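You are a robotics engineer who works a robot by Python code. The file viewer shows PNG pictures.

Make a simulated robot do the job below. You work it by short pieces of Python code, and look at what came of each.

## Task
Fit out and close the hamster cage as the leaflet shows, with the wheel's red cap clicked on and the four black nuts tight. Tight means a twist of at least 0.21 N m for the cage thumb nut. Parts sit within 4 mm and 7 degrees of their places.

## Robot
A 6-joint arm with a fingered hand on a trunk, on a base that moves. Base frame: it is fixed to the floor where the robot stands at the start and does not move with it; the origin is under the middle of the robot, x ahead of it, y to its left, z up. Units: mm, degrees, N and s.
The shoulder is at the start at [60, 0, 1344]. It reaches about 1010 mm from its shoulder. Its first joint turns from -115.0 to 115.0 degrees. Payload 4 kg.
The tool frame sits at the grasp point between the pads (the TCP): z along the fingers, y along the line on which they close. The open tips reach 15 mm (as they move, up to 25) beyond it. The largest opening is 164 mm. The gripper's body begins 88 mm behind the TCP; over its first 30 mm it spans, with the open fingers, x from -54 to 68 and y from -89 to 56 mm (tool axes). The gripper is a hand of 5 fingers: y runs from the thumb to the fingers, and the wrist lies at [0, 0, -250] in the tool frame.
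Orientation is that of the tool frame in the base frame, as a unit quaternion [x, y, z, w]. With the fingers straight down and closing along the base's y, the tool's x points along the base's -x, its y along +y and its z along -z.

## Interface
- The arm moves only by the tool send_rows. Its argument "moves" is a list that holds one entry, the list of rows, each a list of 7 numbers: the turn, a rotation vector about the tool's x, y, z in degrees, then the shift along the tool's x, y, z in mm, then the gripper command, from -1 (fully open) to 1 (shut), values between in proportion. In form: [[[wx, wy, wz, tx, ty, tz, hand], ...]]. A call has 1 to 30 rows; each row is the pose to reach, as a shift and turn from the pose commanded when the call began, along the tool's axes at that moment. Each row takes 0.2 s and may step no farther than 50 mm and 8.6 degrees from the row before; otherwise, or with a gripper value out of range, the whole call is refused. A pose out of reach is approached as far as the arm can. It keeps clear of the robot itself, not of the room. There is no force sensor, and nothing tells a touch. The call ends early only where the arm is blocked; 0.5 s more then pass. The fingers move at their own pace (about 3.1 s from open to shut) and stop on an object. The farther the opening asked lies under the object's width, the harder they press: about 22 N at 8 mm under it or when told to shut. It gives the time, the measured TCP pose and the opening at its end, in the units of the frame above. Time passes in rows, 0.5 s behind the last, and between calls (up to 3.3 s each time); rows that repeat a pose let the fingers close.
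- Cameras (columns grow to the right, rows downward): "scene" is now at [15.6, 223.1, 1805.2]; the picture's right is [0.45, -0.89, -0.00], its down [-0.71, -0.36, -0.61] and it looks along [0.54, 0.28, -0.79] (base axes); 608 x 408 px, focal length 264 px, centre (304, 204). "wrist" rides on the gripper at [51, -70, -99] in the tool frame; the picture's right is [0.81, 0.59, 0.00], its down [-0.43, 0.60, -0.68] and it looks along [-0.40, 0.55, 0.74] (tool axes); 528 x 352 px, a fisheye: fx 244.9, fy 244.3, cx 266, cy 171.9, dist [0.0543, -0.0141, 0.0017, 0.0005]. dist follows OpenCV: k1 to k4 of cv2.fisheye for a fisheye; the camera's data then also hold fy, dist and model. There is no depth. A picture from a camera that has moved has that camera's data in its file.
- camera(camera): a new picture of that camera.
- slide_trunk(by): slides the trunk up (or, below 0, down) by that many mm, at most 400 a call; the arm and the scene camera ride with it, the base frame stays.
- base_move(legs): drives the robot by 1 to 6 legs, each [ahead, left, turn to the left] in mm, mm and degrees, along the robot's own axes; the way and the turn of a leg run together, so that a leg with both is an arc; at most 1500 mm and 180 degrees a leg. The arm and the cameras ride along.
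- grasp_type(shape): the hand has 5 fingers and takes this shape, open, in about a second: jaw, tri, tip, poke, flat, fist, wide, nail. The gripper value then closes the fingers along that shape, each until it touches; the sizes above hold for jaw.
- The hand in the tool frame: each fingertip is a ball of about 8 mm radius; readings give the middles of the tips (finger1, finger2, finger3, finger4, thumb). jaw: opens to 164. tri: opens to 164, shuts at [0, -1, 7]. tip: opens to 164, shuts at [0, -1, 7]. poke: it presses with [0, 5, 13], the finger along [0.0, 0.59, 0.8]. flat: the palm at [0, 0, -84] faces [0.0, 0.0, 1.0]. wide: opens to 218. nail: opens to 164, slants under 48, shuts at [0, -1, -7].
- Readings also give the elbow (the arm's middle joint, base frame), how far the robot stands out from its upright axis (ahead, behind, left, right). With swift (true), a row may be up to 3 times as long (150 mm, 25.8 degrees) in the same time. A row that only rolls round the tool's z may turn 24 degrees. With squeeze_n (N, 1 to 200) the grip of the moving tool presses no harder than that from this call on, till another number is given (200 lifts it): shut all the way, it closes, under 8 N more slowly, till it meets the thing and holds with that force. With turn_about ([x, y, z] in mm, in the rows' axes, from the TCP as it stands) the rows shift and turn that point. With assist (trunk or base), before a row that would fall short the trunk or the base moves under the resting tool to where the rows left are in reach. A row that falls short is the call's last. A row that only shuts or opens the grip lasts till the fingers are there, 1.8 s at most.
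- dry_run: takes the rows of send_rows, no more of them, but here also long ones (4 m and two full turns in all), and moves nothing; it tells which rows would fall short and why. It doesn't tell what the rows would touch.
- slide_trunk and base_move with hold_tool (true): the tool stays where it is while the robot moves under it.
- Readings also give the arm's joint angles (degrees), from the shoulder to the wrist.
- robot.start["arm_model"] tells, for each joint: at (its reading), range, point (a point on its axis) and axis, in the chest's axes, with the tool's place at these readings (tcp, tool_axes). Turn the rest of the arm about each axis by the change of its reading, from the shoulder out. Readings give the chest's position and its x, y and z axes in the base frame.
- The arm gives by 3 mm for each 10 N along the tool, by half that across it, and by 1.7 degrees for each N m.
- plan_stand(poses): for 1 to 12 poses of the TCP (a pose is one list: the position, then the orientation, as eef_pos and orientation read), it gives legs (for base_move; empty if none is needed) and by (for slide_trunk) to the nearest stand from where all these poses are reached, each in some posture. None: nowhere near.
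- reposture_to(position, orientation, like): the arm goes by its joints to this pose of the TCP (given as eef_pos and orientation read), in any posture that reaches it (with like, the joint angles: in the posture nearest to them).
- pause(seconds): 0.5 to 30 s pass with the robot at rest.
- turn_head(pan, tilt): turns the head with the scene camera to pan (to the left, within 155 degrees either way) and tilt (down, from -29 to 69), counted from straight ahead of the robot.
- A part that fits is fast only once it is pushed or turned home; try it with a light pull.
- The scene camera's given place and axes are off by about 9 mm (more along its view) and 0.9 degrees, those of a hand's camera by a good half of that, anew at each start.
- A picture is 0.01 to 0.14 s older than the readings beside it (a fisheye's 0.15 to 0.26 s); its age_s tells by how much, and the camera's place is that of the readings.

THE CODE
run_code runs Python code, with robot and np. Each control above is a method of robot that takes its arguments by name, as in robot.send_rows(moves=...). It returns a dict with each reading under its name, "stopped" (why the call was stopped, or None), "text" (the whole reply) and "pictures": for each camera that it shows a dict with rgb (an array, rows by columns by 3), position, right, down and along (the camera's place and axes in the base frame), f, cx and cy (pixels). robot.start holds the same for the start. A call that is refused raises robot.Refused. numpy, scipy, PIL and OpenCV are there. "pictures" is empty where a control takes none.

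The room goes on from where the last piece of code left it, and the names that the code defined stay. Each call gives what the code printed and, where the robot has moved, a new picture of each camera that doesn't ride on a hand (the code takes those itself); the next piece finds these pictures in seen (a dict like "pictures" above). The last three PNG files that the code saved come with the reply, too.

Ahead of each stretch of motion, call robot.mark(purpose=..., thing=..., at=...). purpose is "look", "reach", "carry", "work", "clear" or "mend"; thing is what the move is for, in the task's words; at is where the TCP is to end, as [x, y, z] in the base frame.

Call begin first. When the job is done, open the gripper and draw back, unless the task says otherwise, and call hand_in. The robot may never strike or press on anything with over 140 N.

Request:
begin()

```text
The code runs in /workdir/runs/start0.
time: 0.0
eef_pos: [462.8, -197.7, 1159.5]
orientation: [0.0, 1.0, 0.0, -0.001]
gripper_width: 164.2
shape: jaw
fingertips: [[85.0, -27.7, 6.7], [53.7, 73.5, 7.3], [-53.3, 72.7, 6.7], [-85.0, -28.0, 7.1], [0.4, -89.7, 7.2]]
joint angles: [26.2, 16.4, 0.0, 119.1, 0.0, 44.5, -116.2]
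elbow: [180.0, -59.0, 1670.3]
trunk travel left (down, up): [-872.0, 118.0]
robot x, y, heading: [-0.2, -0.7, -0.2]
stands out: [560.0, 308.0, 308.0, 308.0]
chest position: [1.0, 1.5, 1343.9]
chest axes: [[1.0, 0.0, -0.001], [0.0, 1.0, -0.0002], [0.001, 0.0002, 1.0]]
head pan, tilt: [26.8, 52.4]
at 0 s; pictures: scene
```

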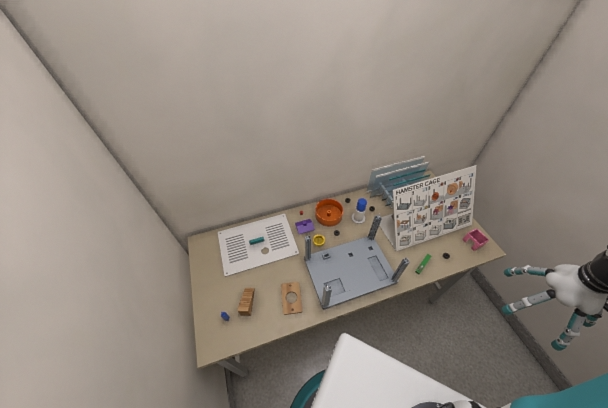

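```python
import json, os
from PIL import Image
print(robot.start.keys())
for k,v in robot.start.items():
    if k not in('pictures',): print(k, v if k!='text' else '')
p=robot.start['pictures']['scene']
print({k:v for k,v in p.items() if k!='rgb'})
im=Image.fromarray(p['rgb'])
im.crop((180,140,520,380)).resize((1530,1080),Image.LANCZOS).save('a.png')
im.crop((385,155,490,260)).resize((1260,1260),Image.LANCZOS).save('b.png')
print(os.getcwd(), os.listdir('.'))
```

```text
dict_keys(['stopped', 'text', 'time', 'eef_pos', 'orientation', 'gripper_width', 'shape', 'fingertips', 'joint angles', 'elbow', 'trunk travel left (down, up)', 'robot x, y, heading', 'stands out', 'chest position', 'chest axes', 'head pan, tilt', 'pictures', 'arm_model'])
stopped None
text 
time 0.0
eef_pos [462.8, -197.7, 1159.5]
orientation [0.0, 1.0, 0.0, -0.001]
gripper_width 164.2
shape jaw
fingertips [[85.0, -27.7, 6.7], [53.7, 73.5, 7.3], [-53.3, 72.7, 6.7], [-85.0, -28.0, 7.1], [0.4, -89.7, 7.2]]
joint angles [26.2, 16.4, 0.0, 119.1, 0.0, 44.5, -116.2]
elbow [180.0, -59.0, 1670.3]
trunk travel left (down, up) [-872.0, 118.0]
robot x, y, heading [-0.2, -0.7, -0.2]
stands out [560.0, 308.0, 308.0, 308.0]
chest position [1.0, 1.5, 1343.9]
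chest axes [[1.0, 0.0, -0.001], [0.0, 1.0, -0.0002], [0.001, 0.0002, 1.0]]
head pan, tilt [26.8, 52.4]
arm_model {'at': [26.2, 16.41, 0.0, 119.07, -0.01, 44.52, -116.2], 'range': [[-112.0, 112.0], [-18.0, 155.0], [0.0, 0.0], [2.0, 147.0], [-164.0, 164.0], [-81.0, 81.0], [-172.0, 172.0]], 'point': [[58.7, -0.2, -99.6], [58.6, -0.3, 0.4], [85.3, -13.5, 101.9], [181.2, -60.8, 327.9], [287.6, -113.1, 263.1], [460.7, -198.2, 67.3], [460.8, -198.2, -2.7]], 'axis': [[0.001, 0.0002, -1.0], [0.4416, 0.8972, 0.0006], [0.0, 0.0, 0.0], [0.4416, 0.8972, 0.0006], [0.6299, -0.3095, -0.7124], [0.4415, 0.8973, 0.0006], [0.0011, 0.0001, -1.0]], 'slides': [False, False, False, False, False, False, False], 'tcp': [461.0, -198.2, -182.7], 'tool_axes': [[-1.0, -0.0001, -0.0011], [-0.0001, 1.0, 0.0001], [0.0011, 0.0001, -1.0]]}
{'position': array([  15.6,  223.1, 1805.2]), 'right': array([ 4.512e-01, -8.924e-01, -3.000e-04]), 'down': array([-0.7079, -0.3577, -0.609 ]), 'along': array([ 0.5434,  0.275 , -0.7931]), 'f': 264.5, 'cx': 304.0, 'cy': 204.0, 'age_s': 0.052}
/workdir/runs/start0 ['now.json', '.link', '.new', 'a.png', '.mark', '.shown', 'printed.txt', 'pics', 'b.png']
at 0 s; pictures: a.png, b.png
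```

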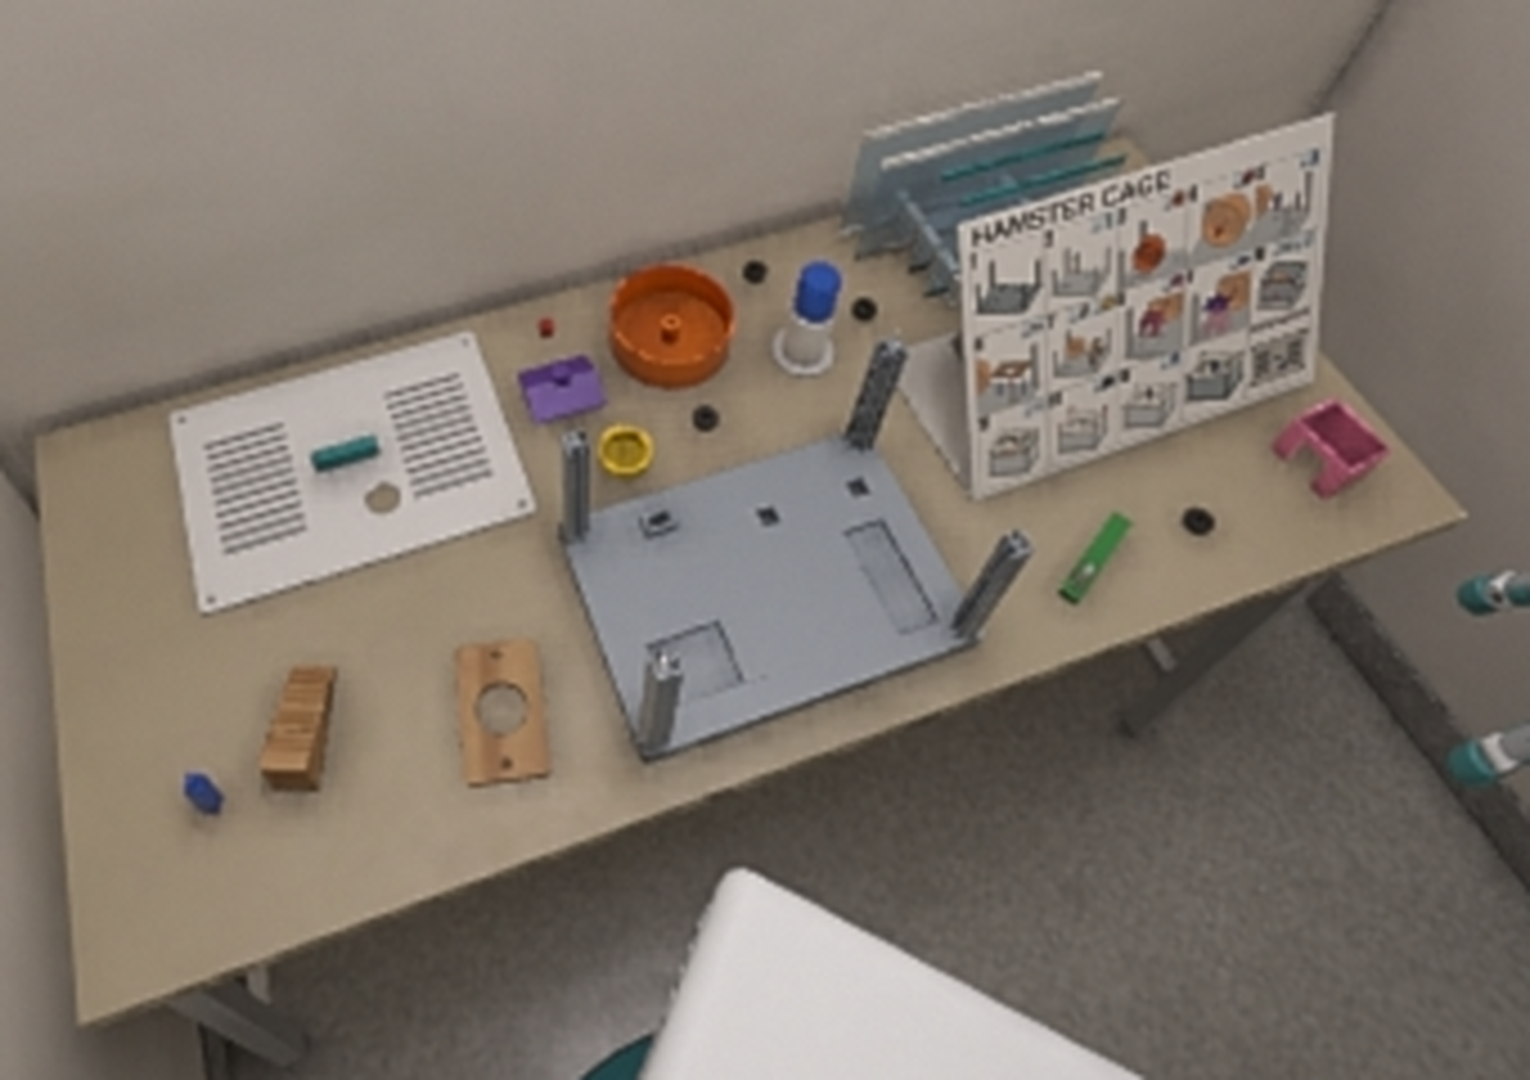

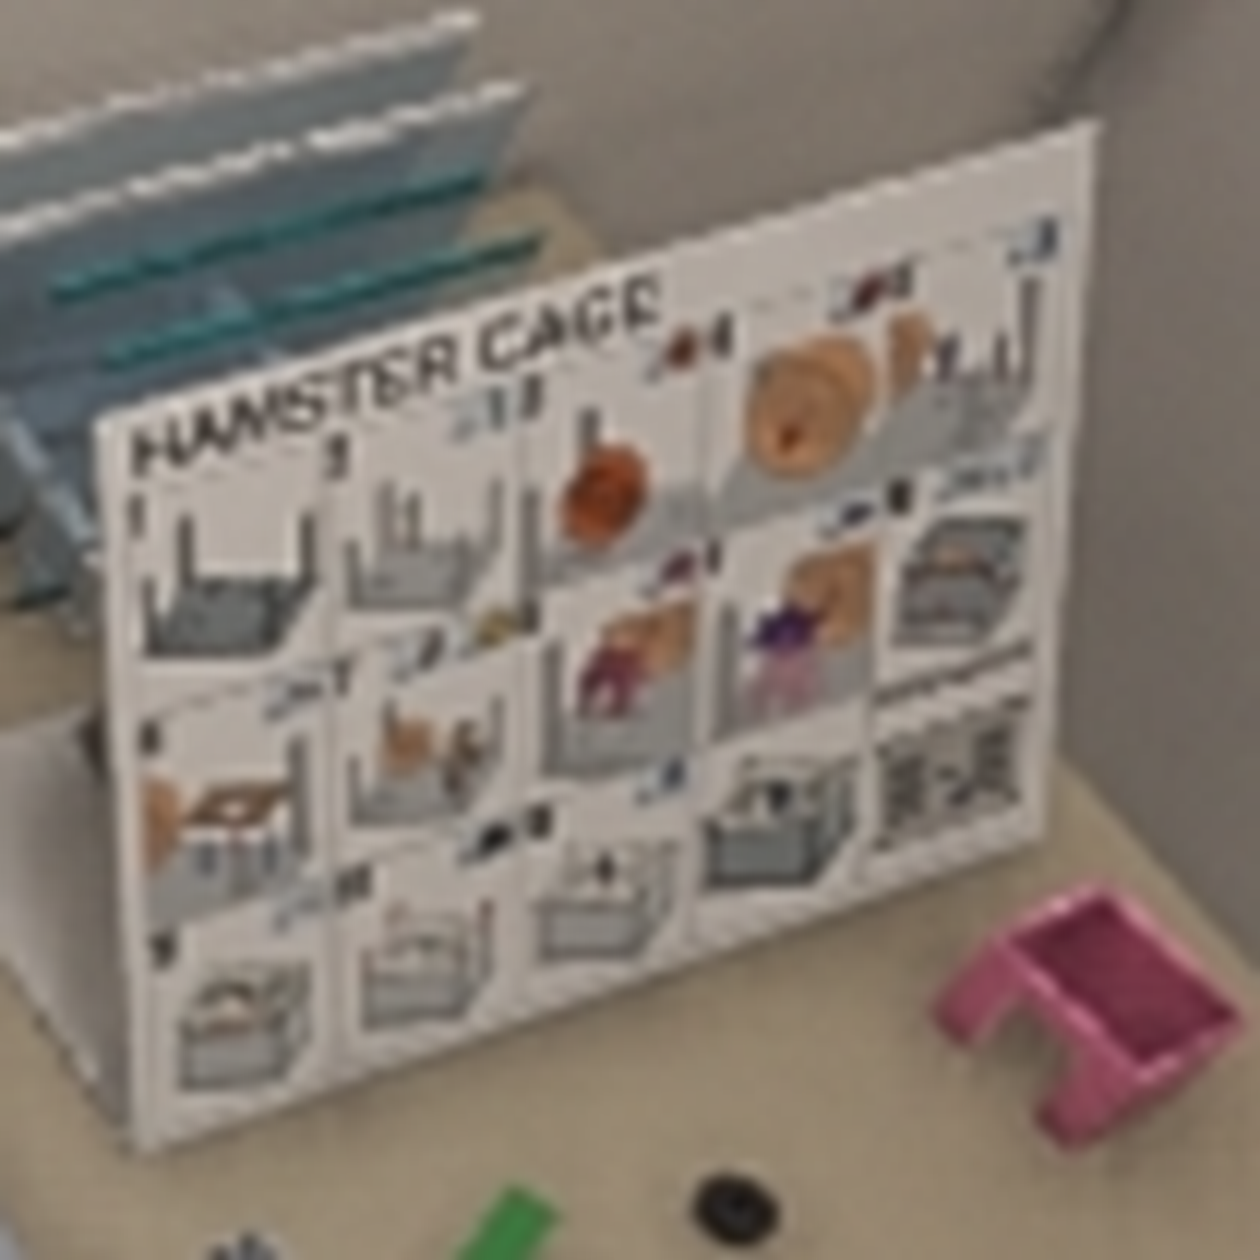

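```python
lib = r'''
import numpy as np, cv2, json, pickle
from PIL import Image, ImageDraw
from scipy.spatial.transform import Rotation as Rot, Slerp
np.set_printoptions(precision=1, suppress=True, linewidth=150)
def ray(p,u,v):
    u=np.asarray(u,float); v=np.asarray(v,float)
    if 'dist' in p and p['dist'] is not None:
        x=(u-p['cx'])/p['f']; y=(v-p['cy'])/p.get('fy',p['f'])
        td=np.hypot(x,y); k=p['dist']; t=td.copy() if isinstance(td,np.ndarray) else td
        for _ in range(12):
            t=td/(1+k[0]*t**2+k[1]*t**4+k[2]*t**6+k[3]*t**8)
        s=np.sin(t)/np.maximum(td,1e-9)
        d=np.stack([x*s,y*s,np.cos(t)],-1)
    else:
        d=np.stack([(u-p['cx'])/p['f'],(v-p['cy'])/p['f'],np.ones_like(u)],-1)
        d=d/np.linalg.norm(d,axis=-1,keepdims=True)
    M=np.stack([p['right'],p['down'],p['along']])
    return d@M
def proj(p,P):
    M=np.stack([p['right'],p['down'],p['along']])
    c=(np.asarray(P,float)-p['position'])@M.T
    if 'dist' in p and p['dist'] is not None:
        r=np.hypot(c[...,0],c[...,1]); t=np.arctan2(r,c[...,2]); k=p['dist']
        td=t*(1+k[0]*t**2+k[1]*t**4+k[2]*t**6+k[3]*t**8)
        s=td/np.maximum(r,1e-9)
        return np.stack([p['cx']+p['f']*c[...,0]*s,p['cy']+p.get('fy',p['f'])*c[...,1]*s],-1)
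    return np.stack([p['cx']+p['f']*c[...,0]/c[...,2],p['cy']+p['f']*c[...,1]/c[...,2]],-1)
def onz(p,u,v,z):
    d=ray(p,u,v); t=(z-p['position'][2])/d[...,2]
    return p['position']+d*t[...,None]
def tri(obs):
    A=np.zeros((3,3));b=np.zeros(3)
    for p,u,v in obs:
        d=ray(p,u,v); M=np.eye(3)-np.outer(d,d); A+=M; b+=M@p['position']
    X=np.linalg.solve(A,b)
    return X,[proj(p,X)-[u,v] for p,u,v in obs]
def crop(p,box,s=6,name='a.png',pts=None,grid=True):
    im=Image.fromarray(p['rgb']).crop(box).resize((int((box[2]-box[0])*s),int((box[3]-box[1])*s)),Image.BICUBIC)
    d=ImageDraw.Draw(im)
    if grid:
        st=10 if s>=5 else 20
        for u in range((box[0]//st+1)*st,box[2],st):
            x=(u+.5-box[0])*s; d.line([x,0,x,8],fill=(255,255,0)); d.text((x+2,8),str(u),fill=(255,255,0))
        for v in range((box[1]//st+1)*st,box[3],st):
            y=(v+.5-box[1])*s; d.line([0,y,8,y],fill=(255,255,0)); d.text((10,y-5),str(v),fill=(255,255,0))
    if pts is not None:
        for u,v in np.reshape(pts,(-1,2)):
            x=(u+.5-box[0])*s;y=(v+.5-box[1])*s
            d.line([x-4,y,x+4,y],fill=(255,0,0)); d.line([x,y-4,x,y+4],fill=(255,0,0))
    im.save(name); return im
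'''
open('lib.py','w').write(lib); exec(lib)
S0=robot.start['pictures']['scene']
r=robot.camera(camera='wrist'); print(r.keys()); W0=r['pictures']['wrist']; print({k:v for k,v in W0.items() if k!='rgb'})
Image.fromarray(W0['rgb']).resize((1056,704),Image.BICUBIC).save('a.png')
for z in (700,750,800):
    print(z,[onz(S0,u,v,z) for u,v in [(187.5,237),(197.5,367),(505.5,254.5),(323,308.5),(398,282),(305,260)]])
```

```text
dict_keys(['stopped', 'text', 'taken', 'pictures'])
{'position': array([ 414.2, -268.6, 1258.6]), 'right': array([-0.8,  0.6,  0. ]), 'down': array([0.4, 0.6, 0.7]), 'along': array([ 0.4,  0.5, -0.7]), 'f': 244.9, 'cx': 266.0, 'cy': 171.9, 'fy': 244.3, 'dist': array([ 0.1, -0. ,  0. ,  0. ]), 'model': 'fisheye', 'age_s': 0.204}
700 [array([ 341.6, 1016. ,  700. ]), array([-54.9, 614.6, 700. ]), array([ 929.3, -351.8,  700. ]), array([332.2, 297.5, 700. ]), array([578. ,  55.4, 700. ]), array([489.3, 457.9, 700. ])]
750 [array([326.9, 980.2, 750. ]), array([-51.7, 596.9, 750. ]), array([ 887.9, -325.8,  750. ]), array([317.9, 294.1, 750. ]), array([552.5,  63. , 750. ]), array([467.9, 447.3, 750. ])]
800 [array([312.1, 944.3, 800. ]), array([-48.5, 579.2, 800. ]), array([ 846.6, -299.8,  800. ]), array([303.6, 290.8, 800. ]), array([527.1,  70.6, 800. ]), array([446.5, 436.7, 800. ])]
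at 0 s; pictures: a.png
```

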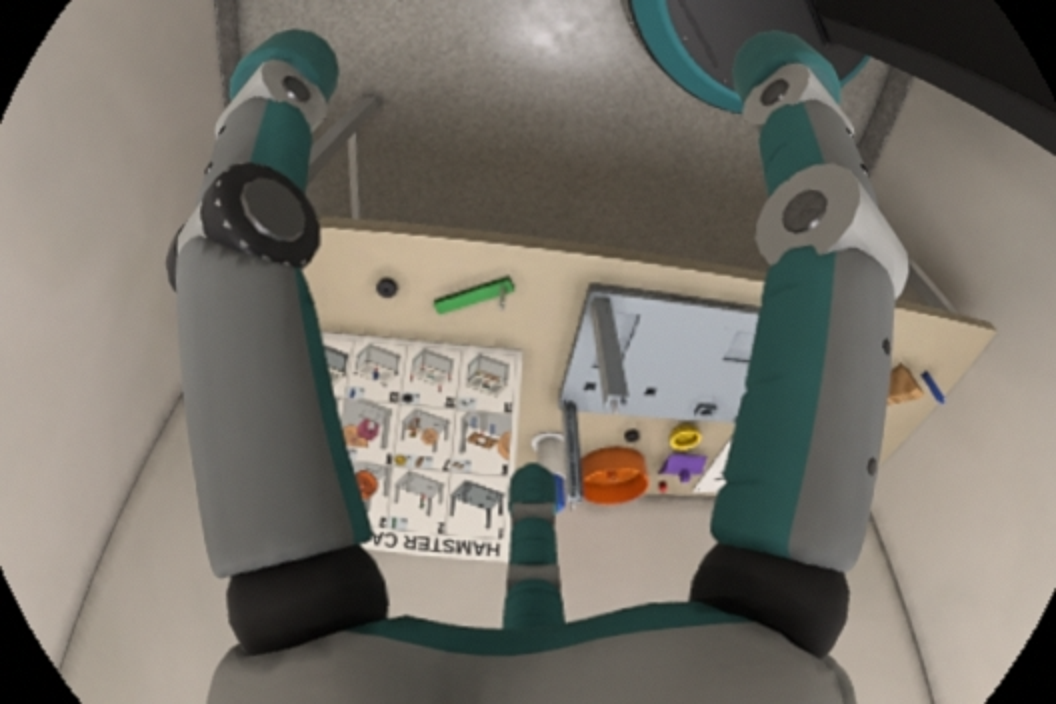

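```python
crop(W0,(150,100,380,290),6,'a.png')
crop(S0,(290,150,510,320),6,'b.png')
def sa(x,y): return (x/4.5+180-.5,y/4.5+140-.5)
def wa(x,y): return (x/2-.5,y/2-.5)
for n,a,b in [('nut',(1198,521),(387,287)),('corner',(80,1022),(997,326)),('nut2',(705,418),(632,435)),('cap',(546,327),(663,486)),('leafBL',(975,497),(522,351)),('leafTL',(958,222),(506,561)),('bowl',(626,450),(685,436)),('postFR',(1017,541),(613,401)),('baseFR',(978,640),(589,283))]:
    print(n,tri([(S0,*sa(*a)),(W0,*wa(*b))]))
```

```text
nut (array([766.7, -90.6, 760.3]), [array([ 0.6, -1.4]), array([ 1.8, -1.9])])
corner (array([-50.5, 606.8, 729.5]), [array([ 0.1, -0.8]), array([ 0.4, -0.4])])
nut2 (array([667.9, 382. , 747.3]), [array([ 0.5, -1.5]), array([ 1.4, -1.6])])
cap (array([698.4, 583.3, 745.4]), [array([ 0.5, -1.5]), array([ 1.2, -1.4])])
leafBL (array([701.7, 107.9, 749.1]), [array([ 0.4, -1.4]), array([ 1.4, -1.7])])
leafTL (array([807.2, 218.9, 997.1]), [array([ 0.9, -1.3]), array([ 1.7, -1.7])])
bowl (array([591.9, 438.2, 753.2]), [array([ 0.4, -1.4]), array([ 1.1, -1.4])])
postFR (array([564.9,  87.1, 926.7]), [array([ 0.5, -1.9]), array([ 2.2, -2.6])])
baseFR (array([563.7,  67.3, 741. ]), [array([ 0.2, -1.7]), array([ 1.6, -2.2])])
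at 0 s; pictures: a.png, b.png
```

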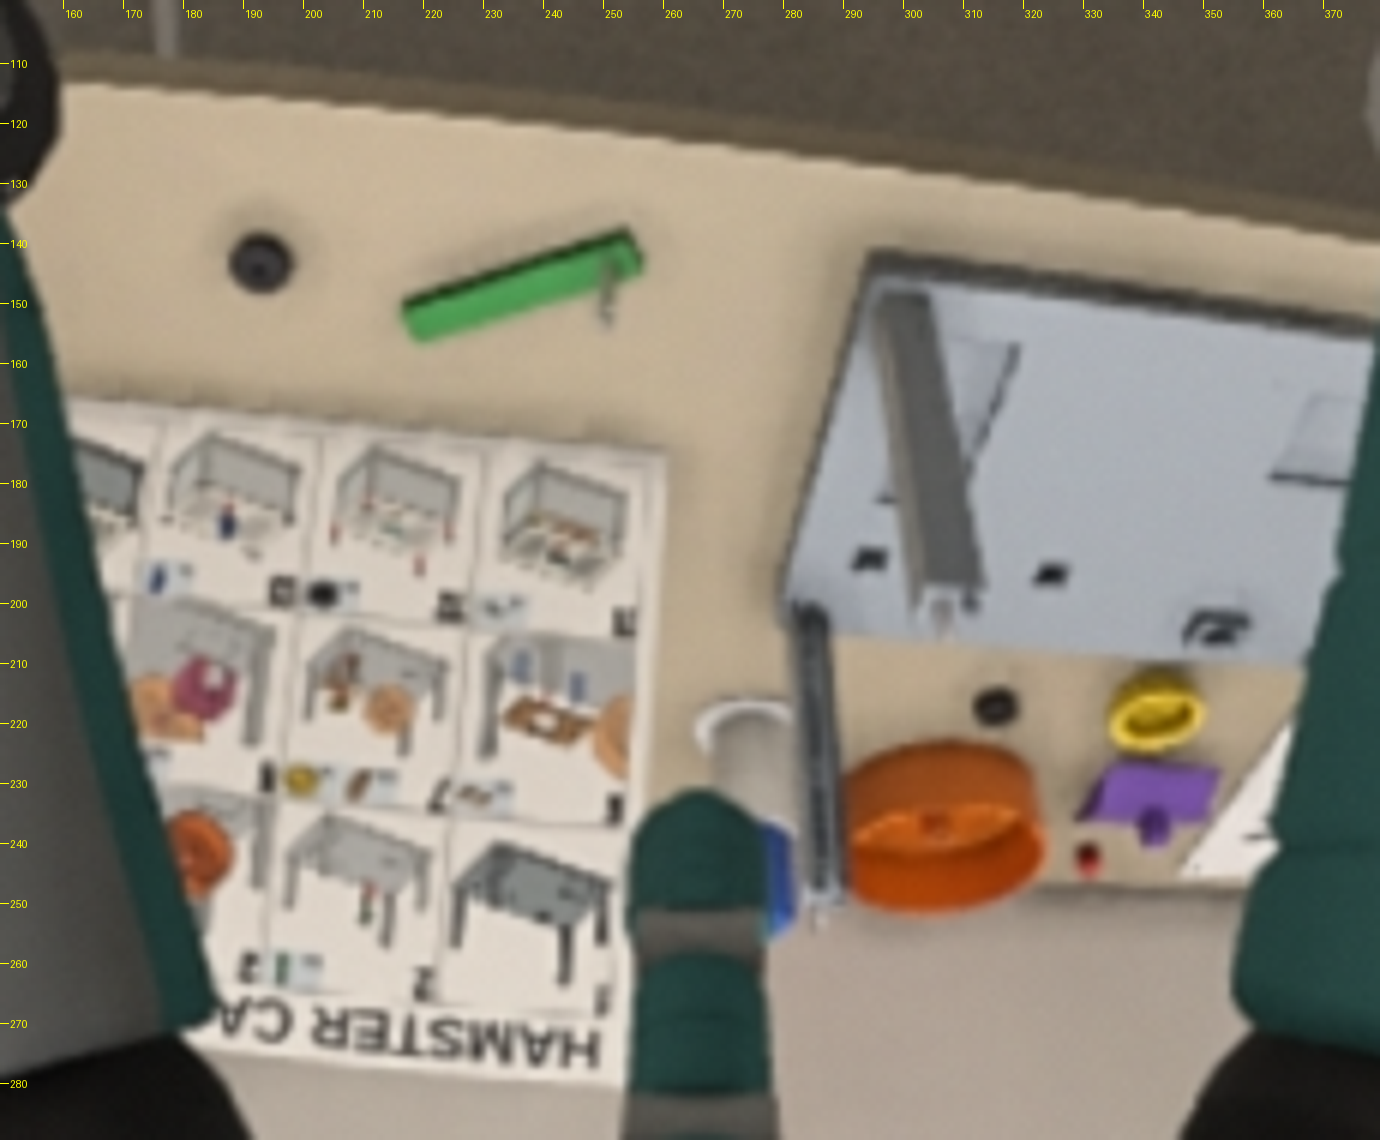

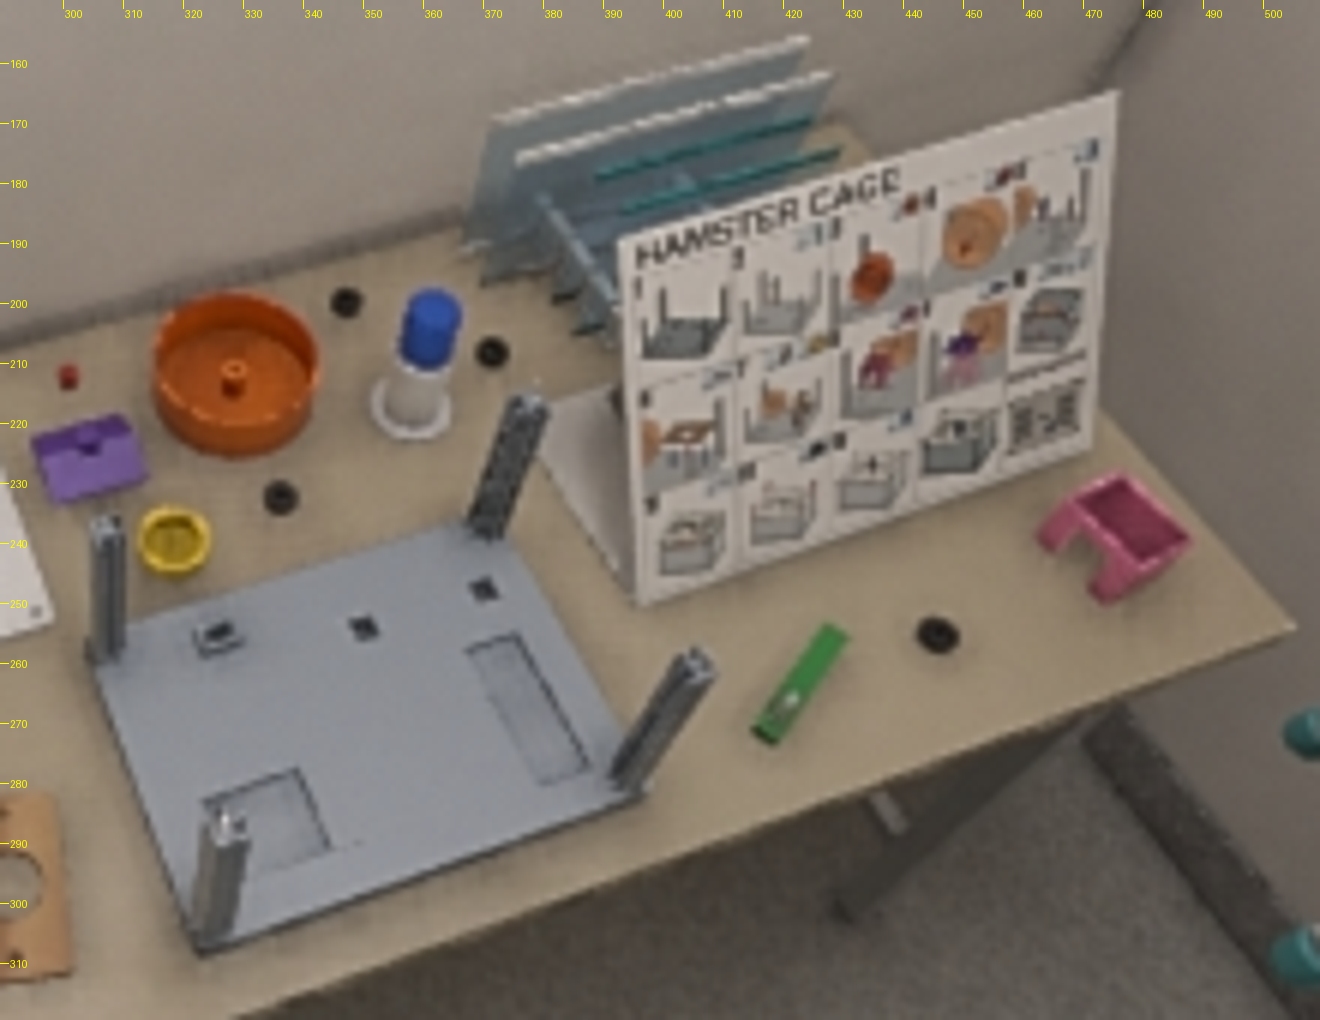

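```python
lib2 = r'''
TH=np.radians(45.5)
RW=Rot.from_euler('z',TH).as_matrix()   # work frame (X ahead into table, Y left) -> base
def w2b(P): return np.asarray(P,float)@RW.T
def b2w(P): return np.asarray(P,float)@RW
def wpic(p):
    q=dict(p)
    for k in ('position','right','down','along'): q[k]=b2w(p[k])
    return q
def mark(purpose,thing,at):
    robot.mark(purpose=purpose,thing=thing,at=[float(round(x,1)) for x in w2b(at)])
ST={}
LOG=[]
def upd(r,sync=False):
    if 'eef_pos' in r:
        ST['r']=r
        ST['p']=b2w(r['eef_pos']); ST['R']=RW.T@Rot.from_quat(r['orientation']).as_matrix()
        if sync or 'cp' not in ST:
            ST['cp']=ST['p'].copy(); ST['cR']=ST['R'].copy()
        LOG.append({k:v for k,v in r.items() if k not in('pictures',)})
    return r
def basepose():
    x,y,h=ST['r']['robot x, y, heading']; P=b2w([x,y,0]); return np.array([P[0],P[1],h-np.degrees(TH)])
def show():
    r=ST['r']
    print('t',r['time'],'p',ST['p'],'cmd',ST['cp'],'rot err',np.round(np.degrees(Rot.from_matrix(ST['R']@ST['cR'].T).as_rotvec()),2),'w',r['gripper_width'],'J',r['joint angles'],'base',basepose(),'chest z',r['chest position'][2],'stopped',r['stopped'])
def leg_to(X,Y,h):
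    b=basepose(); a=np.radians(b[2]); d=np.array([X-b[0],Y-b[1]])
    d=np.array([[np.cos(a),np.sin(a)],[-np.sin(a),np.cos(a)]])@d
    t=np.radians(h-b[2])
    if abs(t)>1e-4:
        V=np.array([[np.sin(t),-(1-np.cos(t))],[1-np.cos(t),np.sin(t)]])/t
        d=np.linalg.solve(V,d)
    return [float(d[0]),float(d[1]),float(h-b[2])]
'''
open('lib2.py','w').write(lib2); exec(lib2)
upd(robot.start); ST['g']=-1.0
S0w=wpic(S0); W0w=wpic(W0)
for z in (1100,1200,1250): print(z,onz(S0w,344,334,z),onz(S0w,312,407,z),onz(S0w,474,401,z))
print([onz(S0w,u,v,742) for u,v in [(187.5,237),(197.5,367),(505.5,254.5),(430,170)]])
leg=leg_to(40,-300,0); print(leg)
mark('look','leaflet',[503,-498,1159])
r=upd(robot.base_move(legs=[leg]),True); show(); print(r['text'])
```

```text
1100 [ 272.9    7.7 1100. ] [ 164.9  129.4 1100. ] [  63.5 -202.2 1100. ]
1200 [ 258.3   27.2 1200. ] [ 165.6  131.6 1200. ] [  78.6 -152.9 1200. ]
1250 [ 251.    36.9 1250. ] [ 166.   132.7 1250. ] [  86.2 -128.3 1250. ]
[array([934. , 456.2, 742. ]), array([391.2, 457.6, 742. ]), array([ 391.7, -869.3,  742. ]), array([ 944.9, -864.1,  742. ])]
[157.96526500827682, -267.3873336218594, 45.7]
t 2.7 p [ 508.6 -486.6 1159.9] cmd [ 508.6 -486.6 1159.9] rot err [0. 0. 0.] w 164.2 J [26.2, 16.3, 0.0, 119.1, -0.1, 44.6, -116.2] base [  42.7 -300.8    1.2] chest z 1342.4 stopped None
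time: 2.7
eef_pos: [703.6, 21.7, 1159.9]
orientation: [-0.397, 0.918, -0.001, 0.0]
gripper_width: 164.2
shape: jaw
fingertips: [[85.0, -27.7, 6.7], [53.7, 73.5, 7.3], [-53.3, 72.7, 6.7], [-85.0, -28.0, 7.1], [0.4, -89.7, 7.2]]
joint angles: [26.2, 16.3, 0.0, 119.1, -0.1, 44.6, -116.2]
elbow: [414.6, -89.7, 1671.0]
trunk travel left (down, up): [-872.0, 118.0]
robot x, y, heading: [244.5, -180.4, 46.7]
stands out: [559.0, 331.0, 308.0, 308.0]
chest position: [242.2, -178.6, 1342.4]
chest axes: [[0.685, 0.7285, -0.0008], [-0.7285, 0.685, -0.0008], [-0.0001, 0.0011, 1.0]]
head pan, tilt: [26.8, 52.4]
at 3 s; pictures: scene
```

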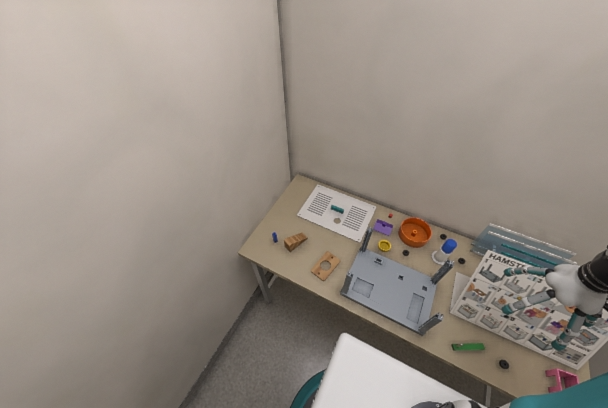

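```python
lib3 = r'''
def Rz(a): return Rot.from_euler('z',a,degrees=True).as_matrix()
def Ry(a): return Rot.from_euler('y',a,degrees=True).as_matrix()
def Rx(a): return Rot.from_euler('x',a,degrees=True).as_matrix()
def down(yaw):
    # tool z down; tool y (thumb->fingers) points at heading yaw in the work frame
    y=np.array([np.cos(np.radians(yaw)),np.sin(np.radians(yaw)),0]); z=np.array([0,0,-1.]); return np.stack([np.cross(y,z),y,z],1)
def axes(y,z):
    z=np.array(z,float); z/=np.linalg.norm(z); y=np.array(y,float); y-=z*(y@z); y/=np.linalg.norm(y); return np.stack([np.cross(y,z),y,z],1)
def gw(w): return float(np.clip(1-2*w/164.,-1,1))
def path(wps,p0=None,R0=None,g0=None,v=45.,w=8.0):
    # wps: dicts p,R,g,v (mm a row),n (least rows),hold
    p=ST['cp'] if p0 is None else p0; R=ST['cR'] if R0 is None else R0; g=ST['g'] if g0 is None else g0
    out=[]
    for q in wps:
        p1=np.array(q.get('p',p),float); R1=q.get('R',R); g1=q.get('g',g)
        rv=Rot.from_matrix(R.T@R1).as_rotvec(); ang=np.degrees(np.linalg.norm(rv))
        n=int(max(1,q.get('n',1),np.ceil(np.linalg.norm(p1-p)/q.get('v',v)-1e-6),np.ceil(ang/q.get('w',w)-1e-6)))
        for i in range(1,n+1):
            s=i/n
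            out.append((p+(p1-p)*s,R@Rot.from_rotvec(rv*s).as_matrix(),g1))
        for i in range(q.get('hold',0)): out.append((p1,R1,g1))
        p,R,g=p1,R1,g1
    return out
def rows_of(ps,p0=None,R0=None):
    p0=ST['cp'] if p0 is None else p0; R0=ST['cR'] if R0 is None else R0
    return [[float(x) for x in list(np.degrees(Rot.from_matrix(R0.T@R).as_rotvec()))+list(R0.T@(p-p0))+[g]] for p,R,g in ps]
def run(ps,quiet=False,**kw):
    i=0
    while i<len(ps):
        ch=ps[i:i+30]
        r=robot.send_rows(moves=[rows_of(ch)],**kw); upd(r)
        ST['cp'],ST['cR'],ST['g']=ch[-1][0].copy(),ch[-1][1].copy(),ch[-1][2]
        if r['stopped']:
            print('STOPPED',r['stopped']); print(r['text'][:600]); ST['cp']=ST['p'].copy(); ST['cR']=ST['R'].copy(); show(); raise RuntimeError('stopped')
        i+=30
    if not quiet: show()
    return r
def go(*wps,quiet=False,**kw): return run(path(list(wps)),quiet=quiet,**kw)
def dry(*wps):
    ps=path(list(wps),v=1e4,w=170)
    r=robot.dry_run(moves=[rows_of(ps)]); print(r['text']); return r
PICS=[]
def snap(cam='wrist',name=None,s=2):
    r=robot.camera(camera=cam); p=wpic(r['pictures'][cam]); p['cam']=cam
    p['tp']=ST['p'].copy(); p['tR']=ST['R'].copy(); p['cp']=ST['cp'].copy(); p['cR']=ST['cR'].copy(); p['id']=len(PICS); p['tips']=ST['r']['fingertips']; PICS.append(p)
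    if name: Image.fromarray(p['rgb']).resize((int(p['rgb'].shape[1]*s),int(p['rgb'].shape[0]*s)),Image.BICUBIC).save(name)
    print(cam,'pic',p['id'])
    return p
'''
open('lib3.py','w').write(lib3); exec(lib3)
mark('look','cage parts',ST['p'])
r=upd(robot.turn_head(pan=-14,tilt=58)); show()
S1=snap('scene'); print(S1['position'])
crop(S1,(130,90,500,300),4,'a.png')
W1=snap('wrist','b.png')
print(ST['R'])
```

```text
t 4.2 p [ 508.9 -486.6 1159. ] cmd [ 508.6 -486.6 1159.9] rot err [0. 0. 0.] w 164.2 J [26.2, 16.4, 0.0, 119.0, -0.1, 44.6, -116.1] base [  42.7 -301.     1.1] chest z 1341.7 stopped None
scene pic 0
[  53.7 -131.7 1797.5]
wrist pic 1
[[-1. -0. -0.]
 [-0.  1. -0.]
 [ 0. -0. -1.]]
at 4 s; pictures: scene, a.png, b.png
```

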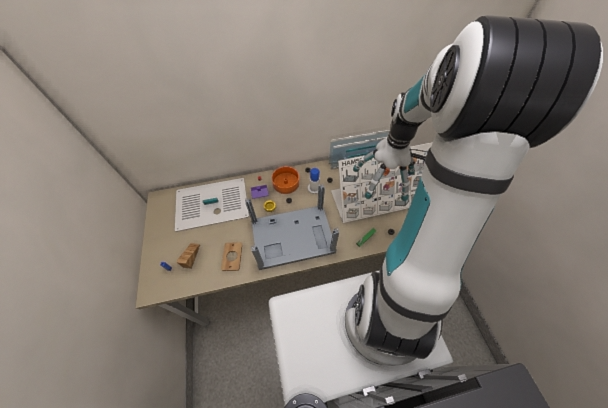

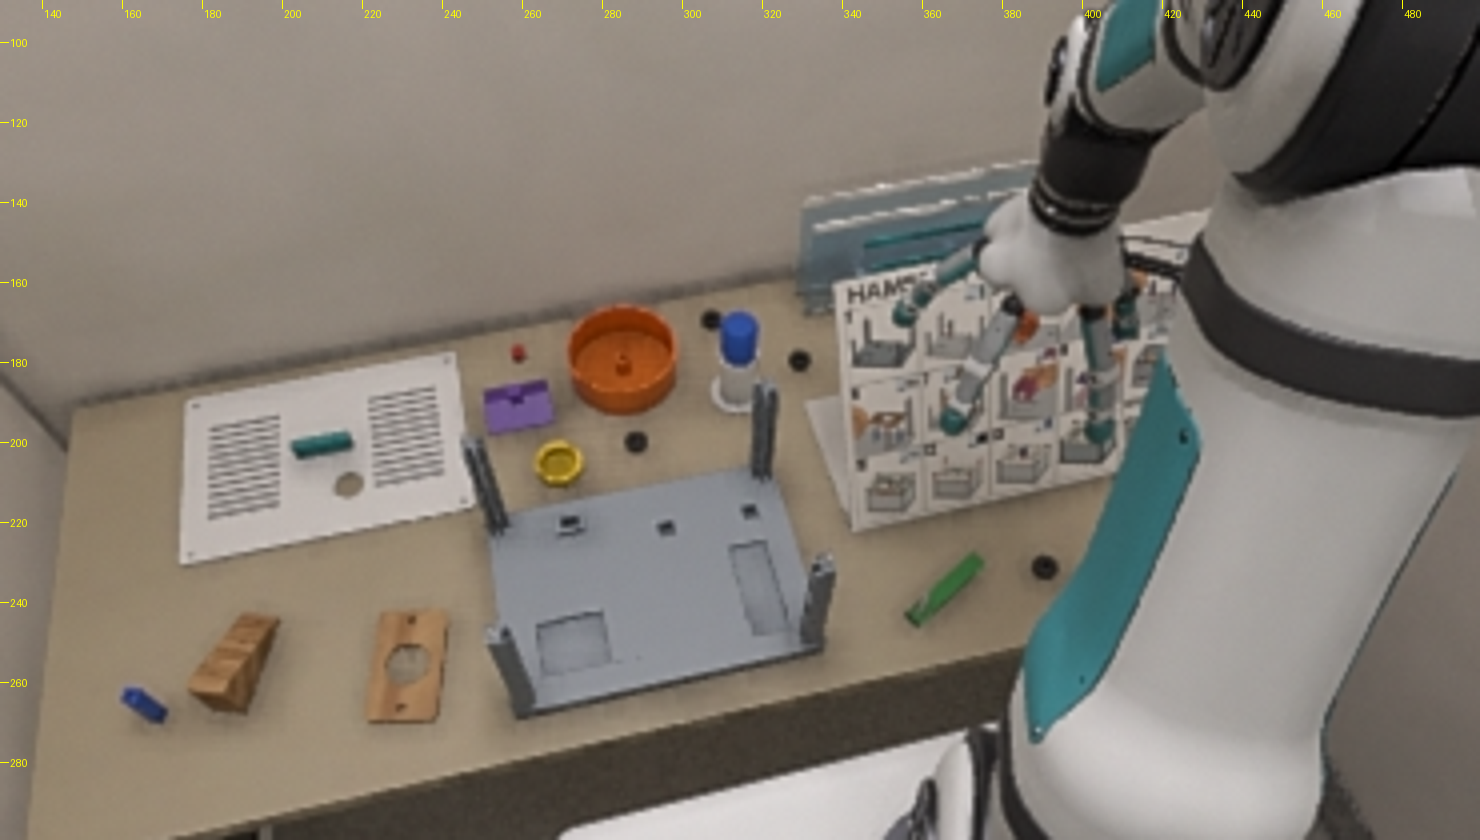

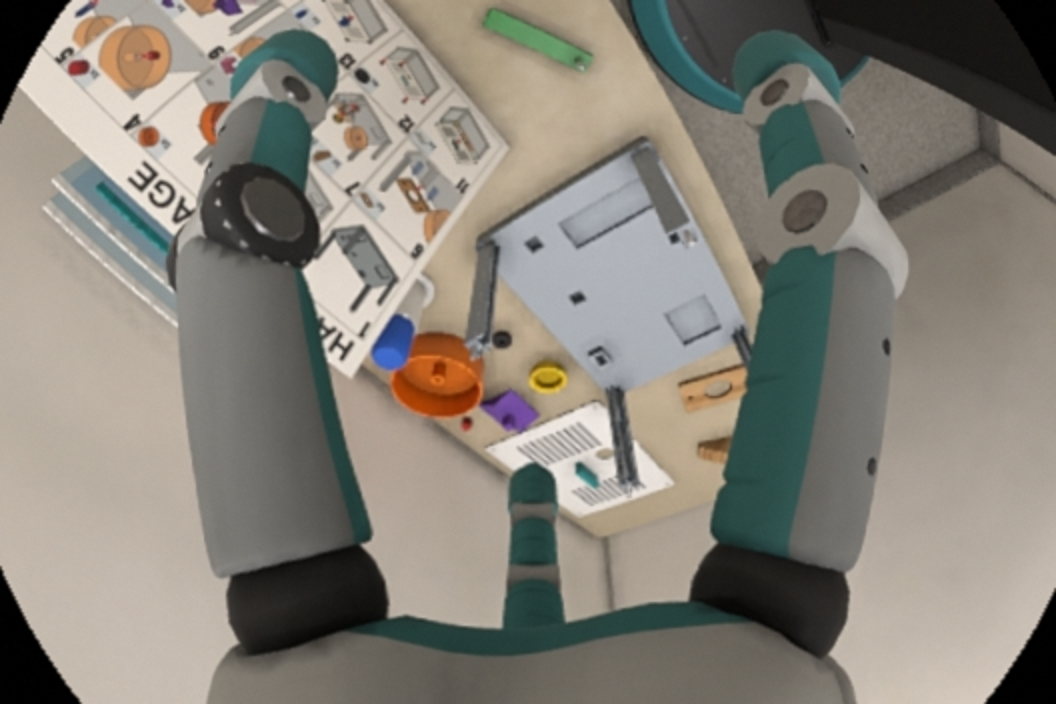

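```python
def s1(x,y): return (x/4+130-.5,y/4+90-.5)
BL=tri([(S0w,*sa(975,497)),(W0w,*wa(522,351)),(S1,*s1(853,531)),(W1,*wa(509,148))]);TL=tri([(S0w,*sa(958,222)),(W0w,*wa(506,561)),(S1,*s1(834,282)),(W1,*wa(352,377))])
print(BL,TL)
BL=BL[0];TL=TL[0]
up=(TL-BL)/np.linalg.norm(TL-BL); nrm=np.cross([0,-1,0],up); print(np.linalg.norm(TL-BL),up*100,nrm*100)
for u,v in [(476,164.5),(471.5,224.5)]:
    d=ray(S0w,u,v); t=((BL-S0w['position'])@nrm)/(d@nrm); print(S0w['position']+d*t)
CAMP=np.array([51,-70,-99.])
Rl=Ry(-17)@down(36)
ctr=(BL+TL)/2
for Y in (-520,-640,-750):
    c=np.array([ctr[0],Y,ctr[2]])+nrm*228
    p=c-Rl@CAMP; print('p',p,[round(float((p+Rl@np.array(t)-BL)@nrm),0) for t in ST['r']['fingertips']],[round((p+Rl@np.array(t))[2]) for t in ST['r']['fingertips']])
    dry({'p':p,'R':Rl})
```

```text
(array([ 573.4, -425.4,  743.3]), [array([-0.4, -1.7]), array([ 1.1, -1.9]), array([-0.9, -2.3]), array([ 4. , -4.7])]) (array([ 720. , -421. ,  999.9]), [array([ 1. , -1.4]), array([ 2.2, -0.9]), array([-0.2, -2.2]), array([ 3.9, -5.5])])
295.60894999402575 [49.6  1.5 86.8] [-86.8   0.   49.6]
[ 720.7 -826.5 1001.1]
[ 570.9 -838.   738.9]
p [ 560.5 -520.1  915.3] [141.0, 72.0, 30.0, 73.0, 141.0] [888, 916, 935, 917, 887]
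every row is in reach
fingertips at the last pose, as now bent (base frame): [[679.0, 24.0, 888.0], [723.0, 116.0, 917.0], [825.0, 98.0, 935.0], [844.0, -5.0, 917.0], [754.0, -50.0, 888.0]]
p [ 560.5 -640.1  915.3] [141.0, 72.0, 30.0, 73.0, 141.0] [888, 916, 935, 917, 887]
every row is in reach
fingertips at the last pose, as now bent (base frame): [[764.0, -60.0, 888.0], [808.0, 32.0, 917.0], [911.0, 14.0, 935.0], [930.0, -89.0, 917.0], [839.0, -134.0, 887.0]]
p [ 560.5 -750.1  915.3] [141.0, 72.0, 30.0, 73.0, 141.0] [888, 916, 935, 917, 887]
every row is in reach
fingertips at the last pose, as now bent (base frame): [[843.0, -138.0, 888.0], [886.0, -46.0, 917.0], [989.0, -63.0, 935.0], [1008.0, -166.0, 917.0], [918.0, -211.0, 887.0]]
at 4 s; pictures: scene
```

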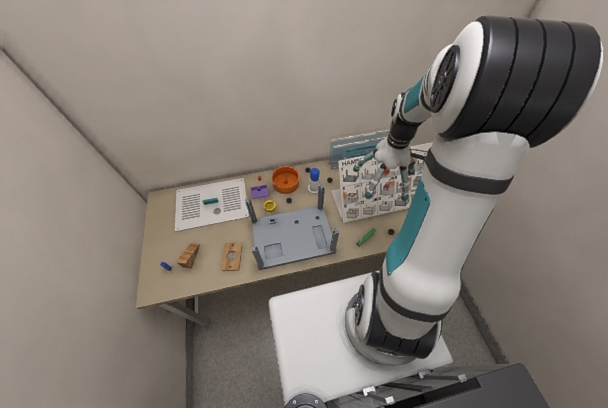

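```python
mark('look','leaflet',[560,-745,915])
go({'p':[530,-660,1030],'R':Ry(-10)@down(55)},{'p':[558,-745,917],'R':Rl,'v':35})
LA=[snap() for i in range(4)]
def flip(p,name,s=3,box=None):
    im=Image.fromarray(p['rgb'])
    if box: im=im.crop(box)
    im.rotate(180).resize((int(im.size[0]*s),int(im.size[1]*s)),Image.BICUBIC).save(name)
flip(LA[0],'a.png')
```

```text
t 7.3 p [ 557.7 -743.4  917.3] cmd [ 558. -745.  917.] rot err [-0.1 -0.1 -0.2] w 164.2 J [50.6, 62.2, 0.0, 84.6, 31.7, 25.1, -113.2] base [  42.7 -301.     1.1] chest z 1343.3 stopped None
wrist pic 2
wrist pic 3
wrist pic 4
wrist pic 5
at 7 s; pictures: scene, a.png
```

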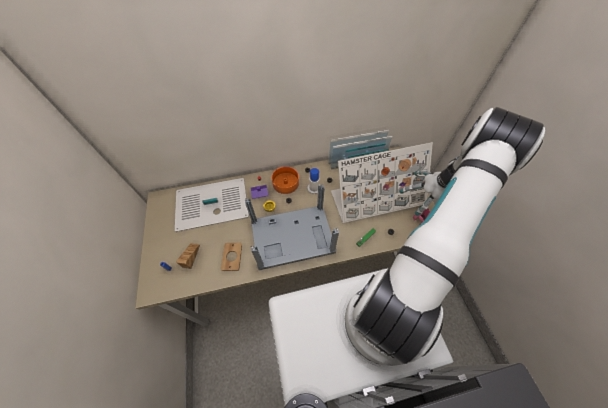

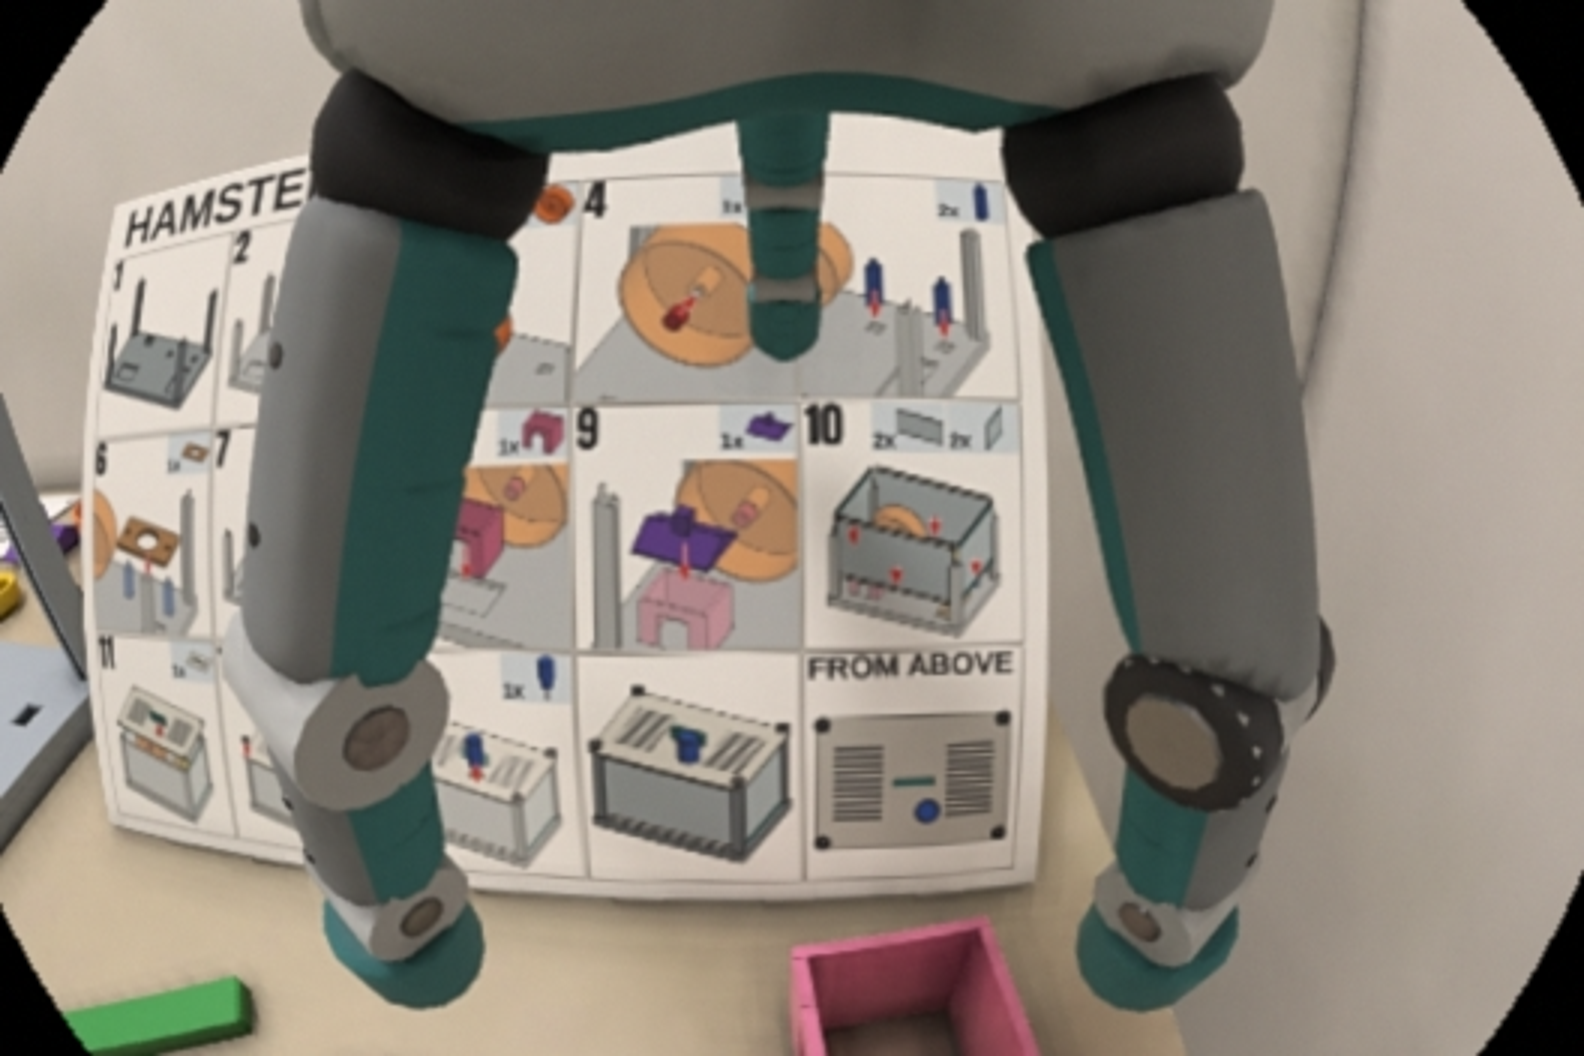

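```python
def avg(L):
    p=dict(L[0]); p['rgb']=np.mean([q['rgb'].astype(float) for q in L],0).round().astype(np.uint8); return p
A1=avg(LA); S2=snap('scene')
mark('look','leaflet',[558,-520,917])
go({'p':[558,-625,917],'v':40})
A2=avg([snap() for i in range(4)])
go({'p':[558,-520,917],'v':40})
A3=avg([snap() for i in range(4)])
flip(A1,'a.png',5,(160,40,390,310));flip(A2,'b.png',5,(160,40,390,310));flip(A3,'c.png',5,(160,40,390,310))
```

```text
scene pic 6
t 8.4 p [ 556.2 -624.2  917.8] cmd [ 558. -625.  917.] rot err [-0.1 -0.1 -0.1] w 164.2 J [41.9, 54.4, 0.0, 103.3, 50.9, 14.2, -125.3] base [  42.7 -301.     1.1] chest z 1343.3 stopped None
wrist pic 7
wrist pic 8
wrist pic 9
wrist pic 10
t 9.6 p [ 557.1 -517.   917.2] cmd [ 558. -520.  917.] rot err [-0.1  0.   0. ] w 164.2 J [31.2, 50.4, 0.0, 114.5, 89.0, 8.4, -153.8] base [  42.7 -301.     1.1] chest z 1342.7 stopped None
wrist pic 11
wrist pic 12
wrist pic 13
wrist pic 14
at 10 s; pictures: scene, a.png, b.png, c.png
```

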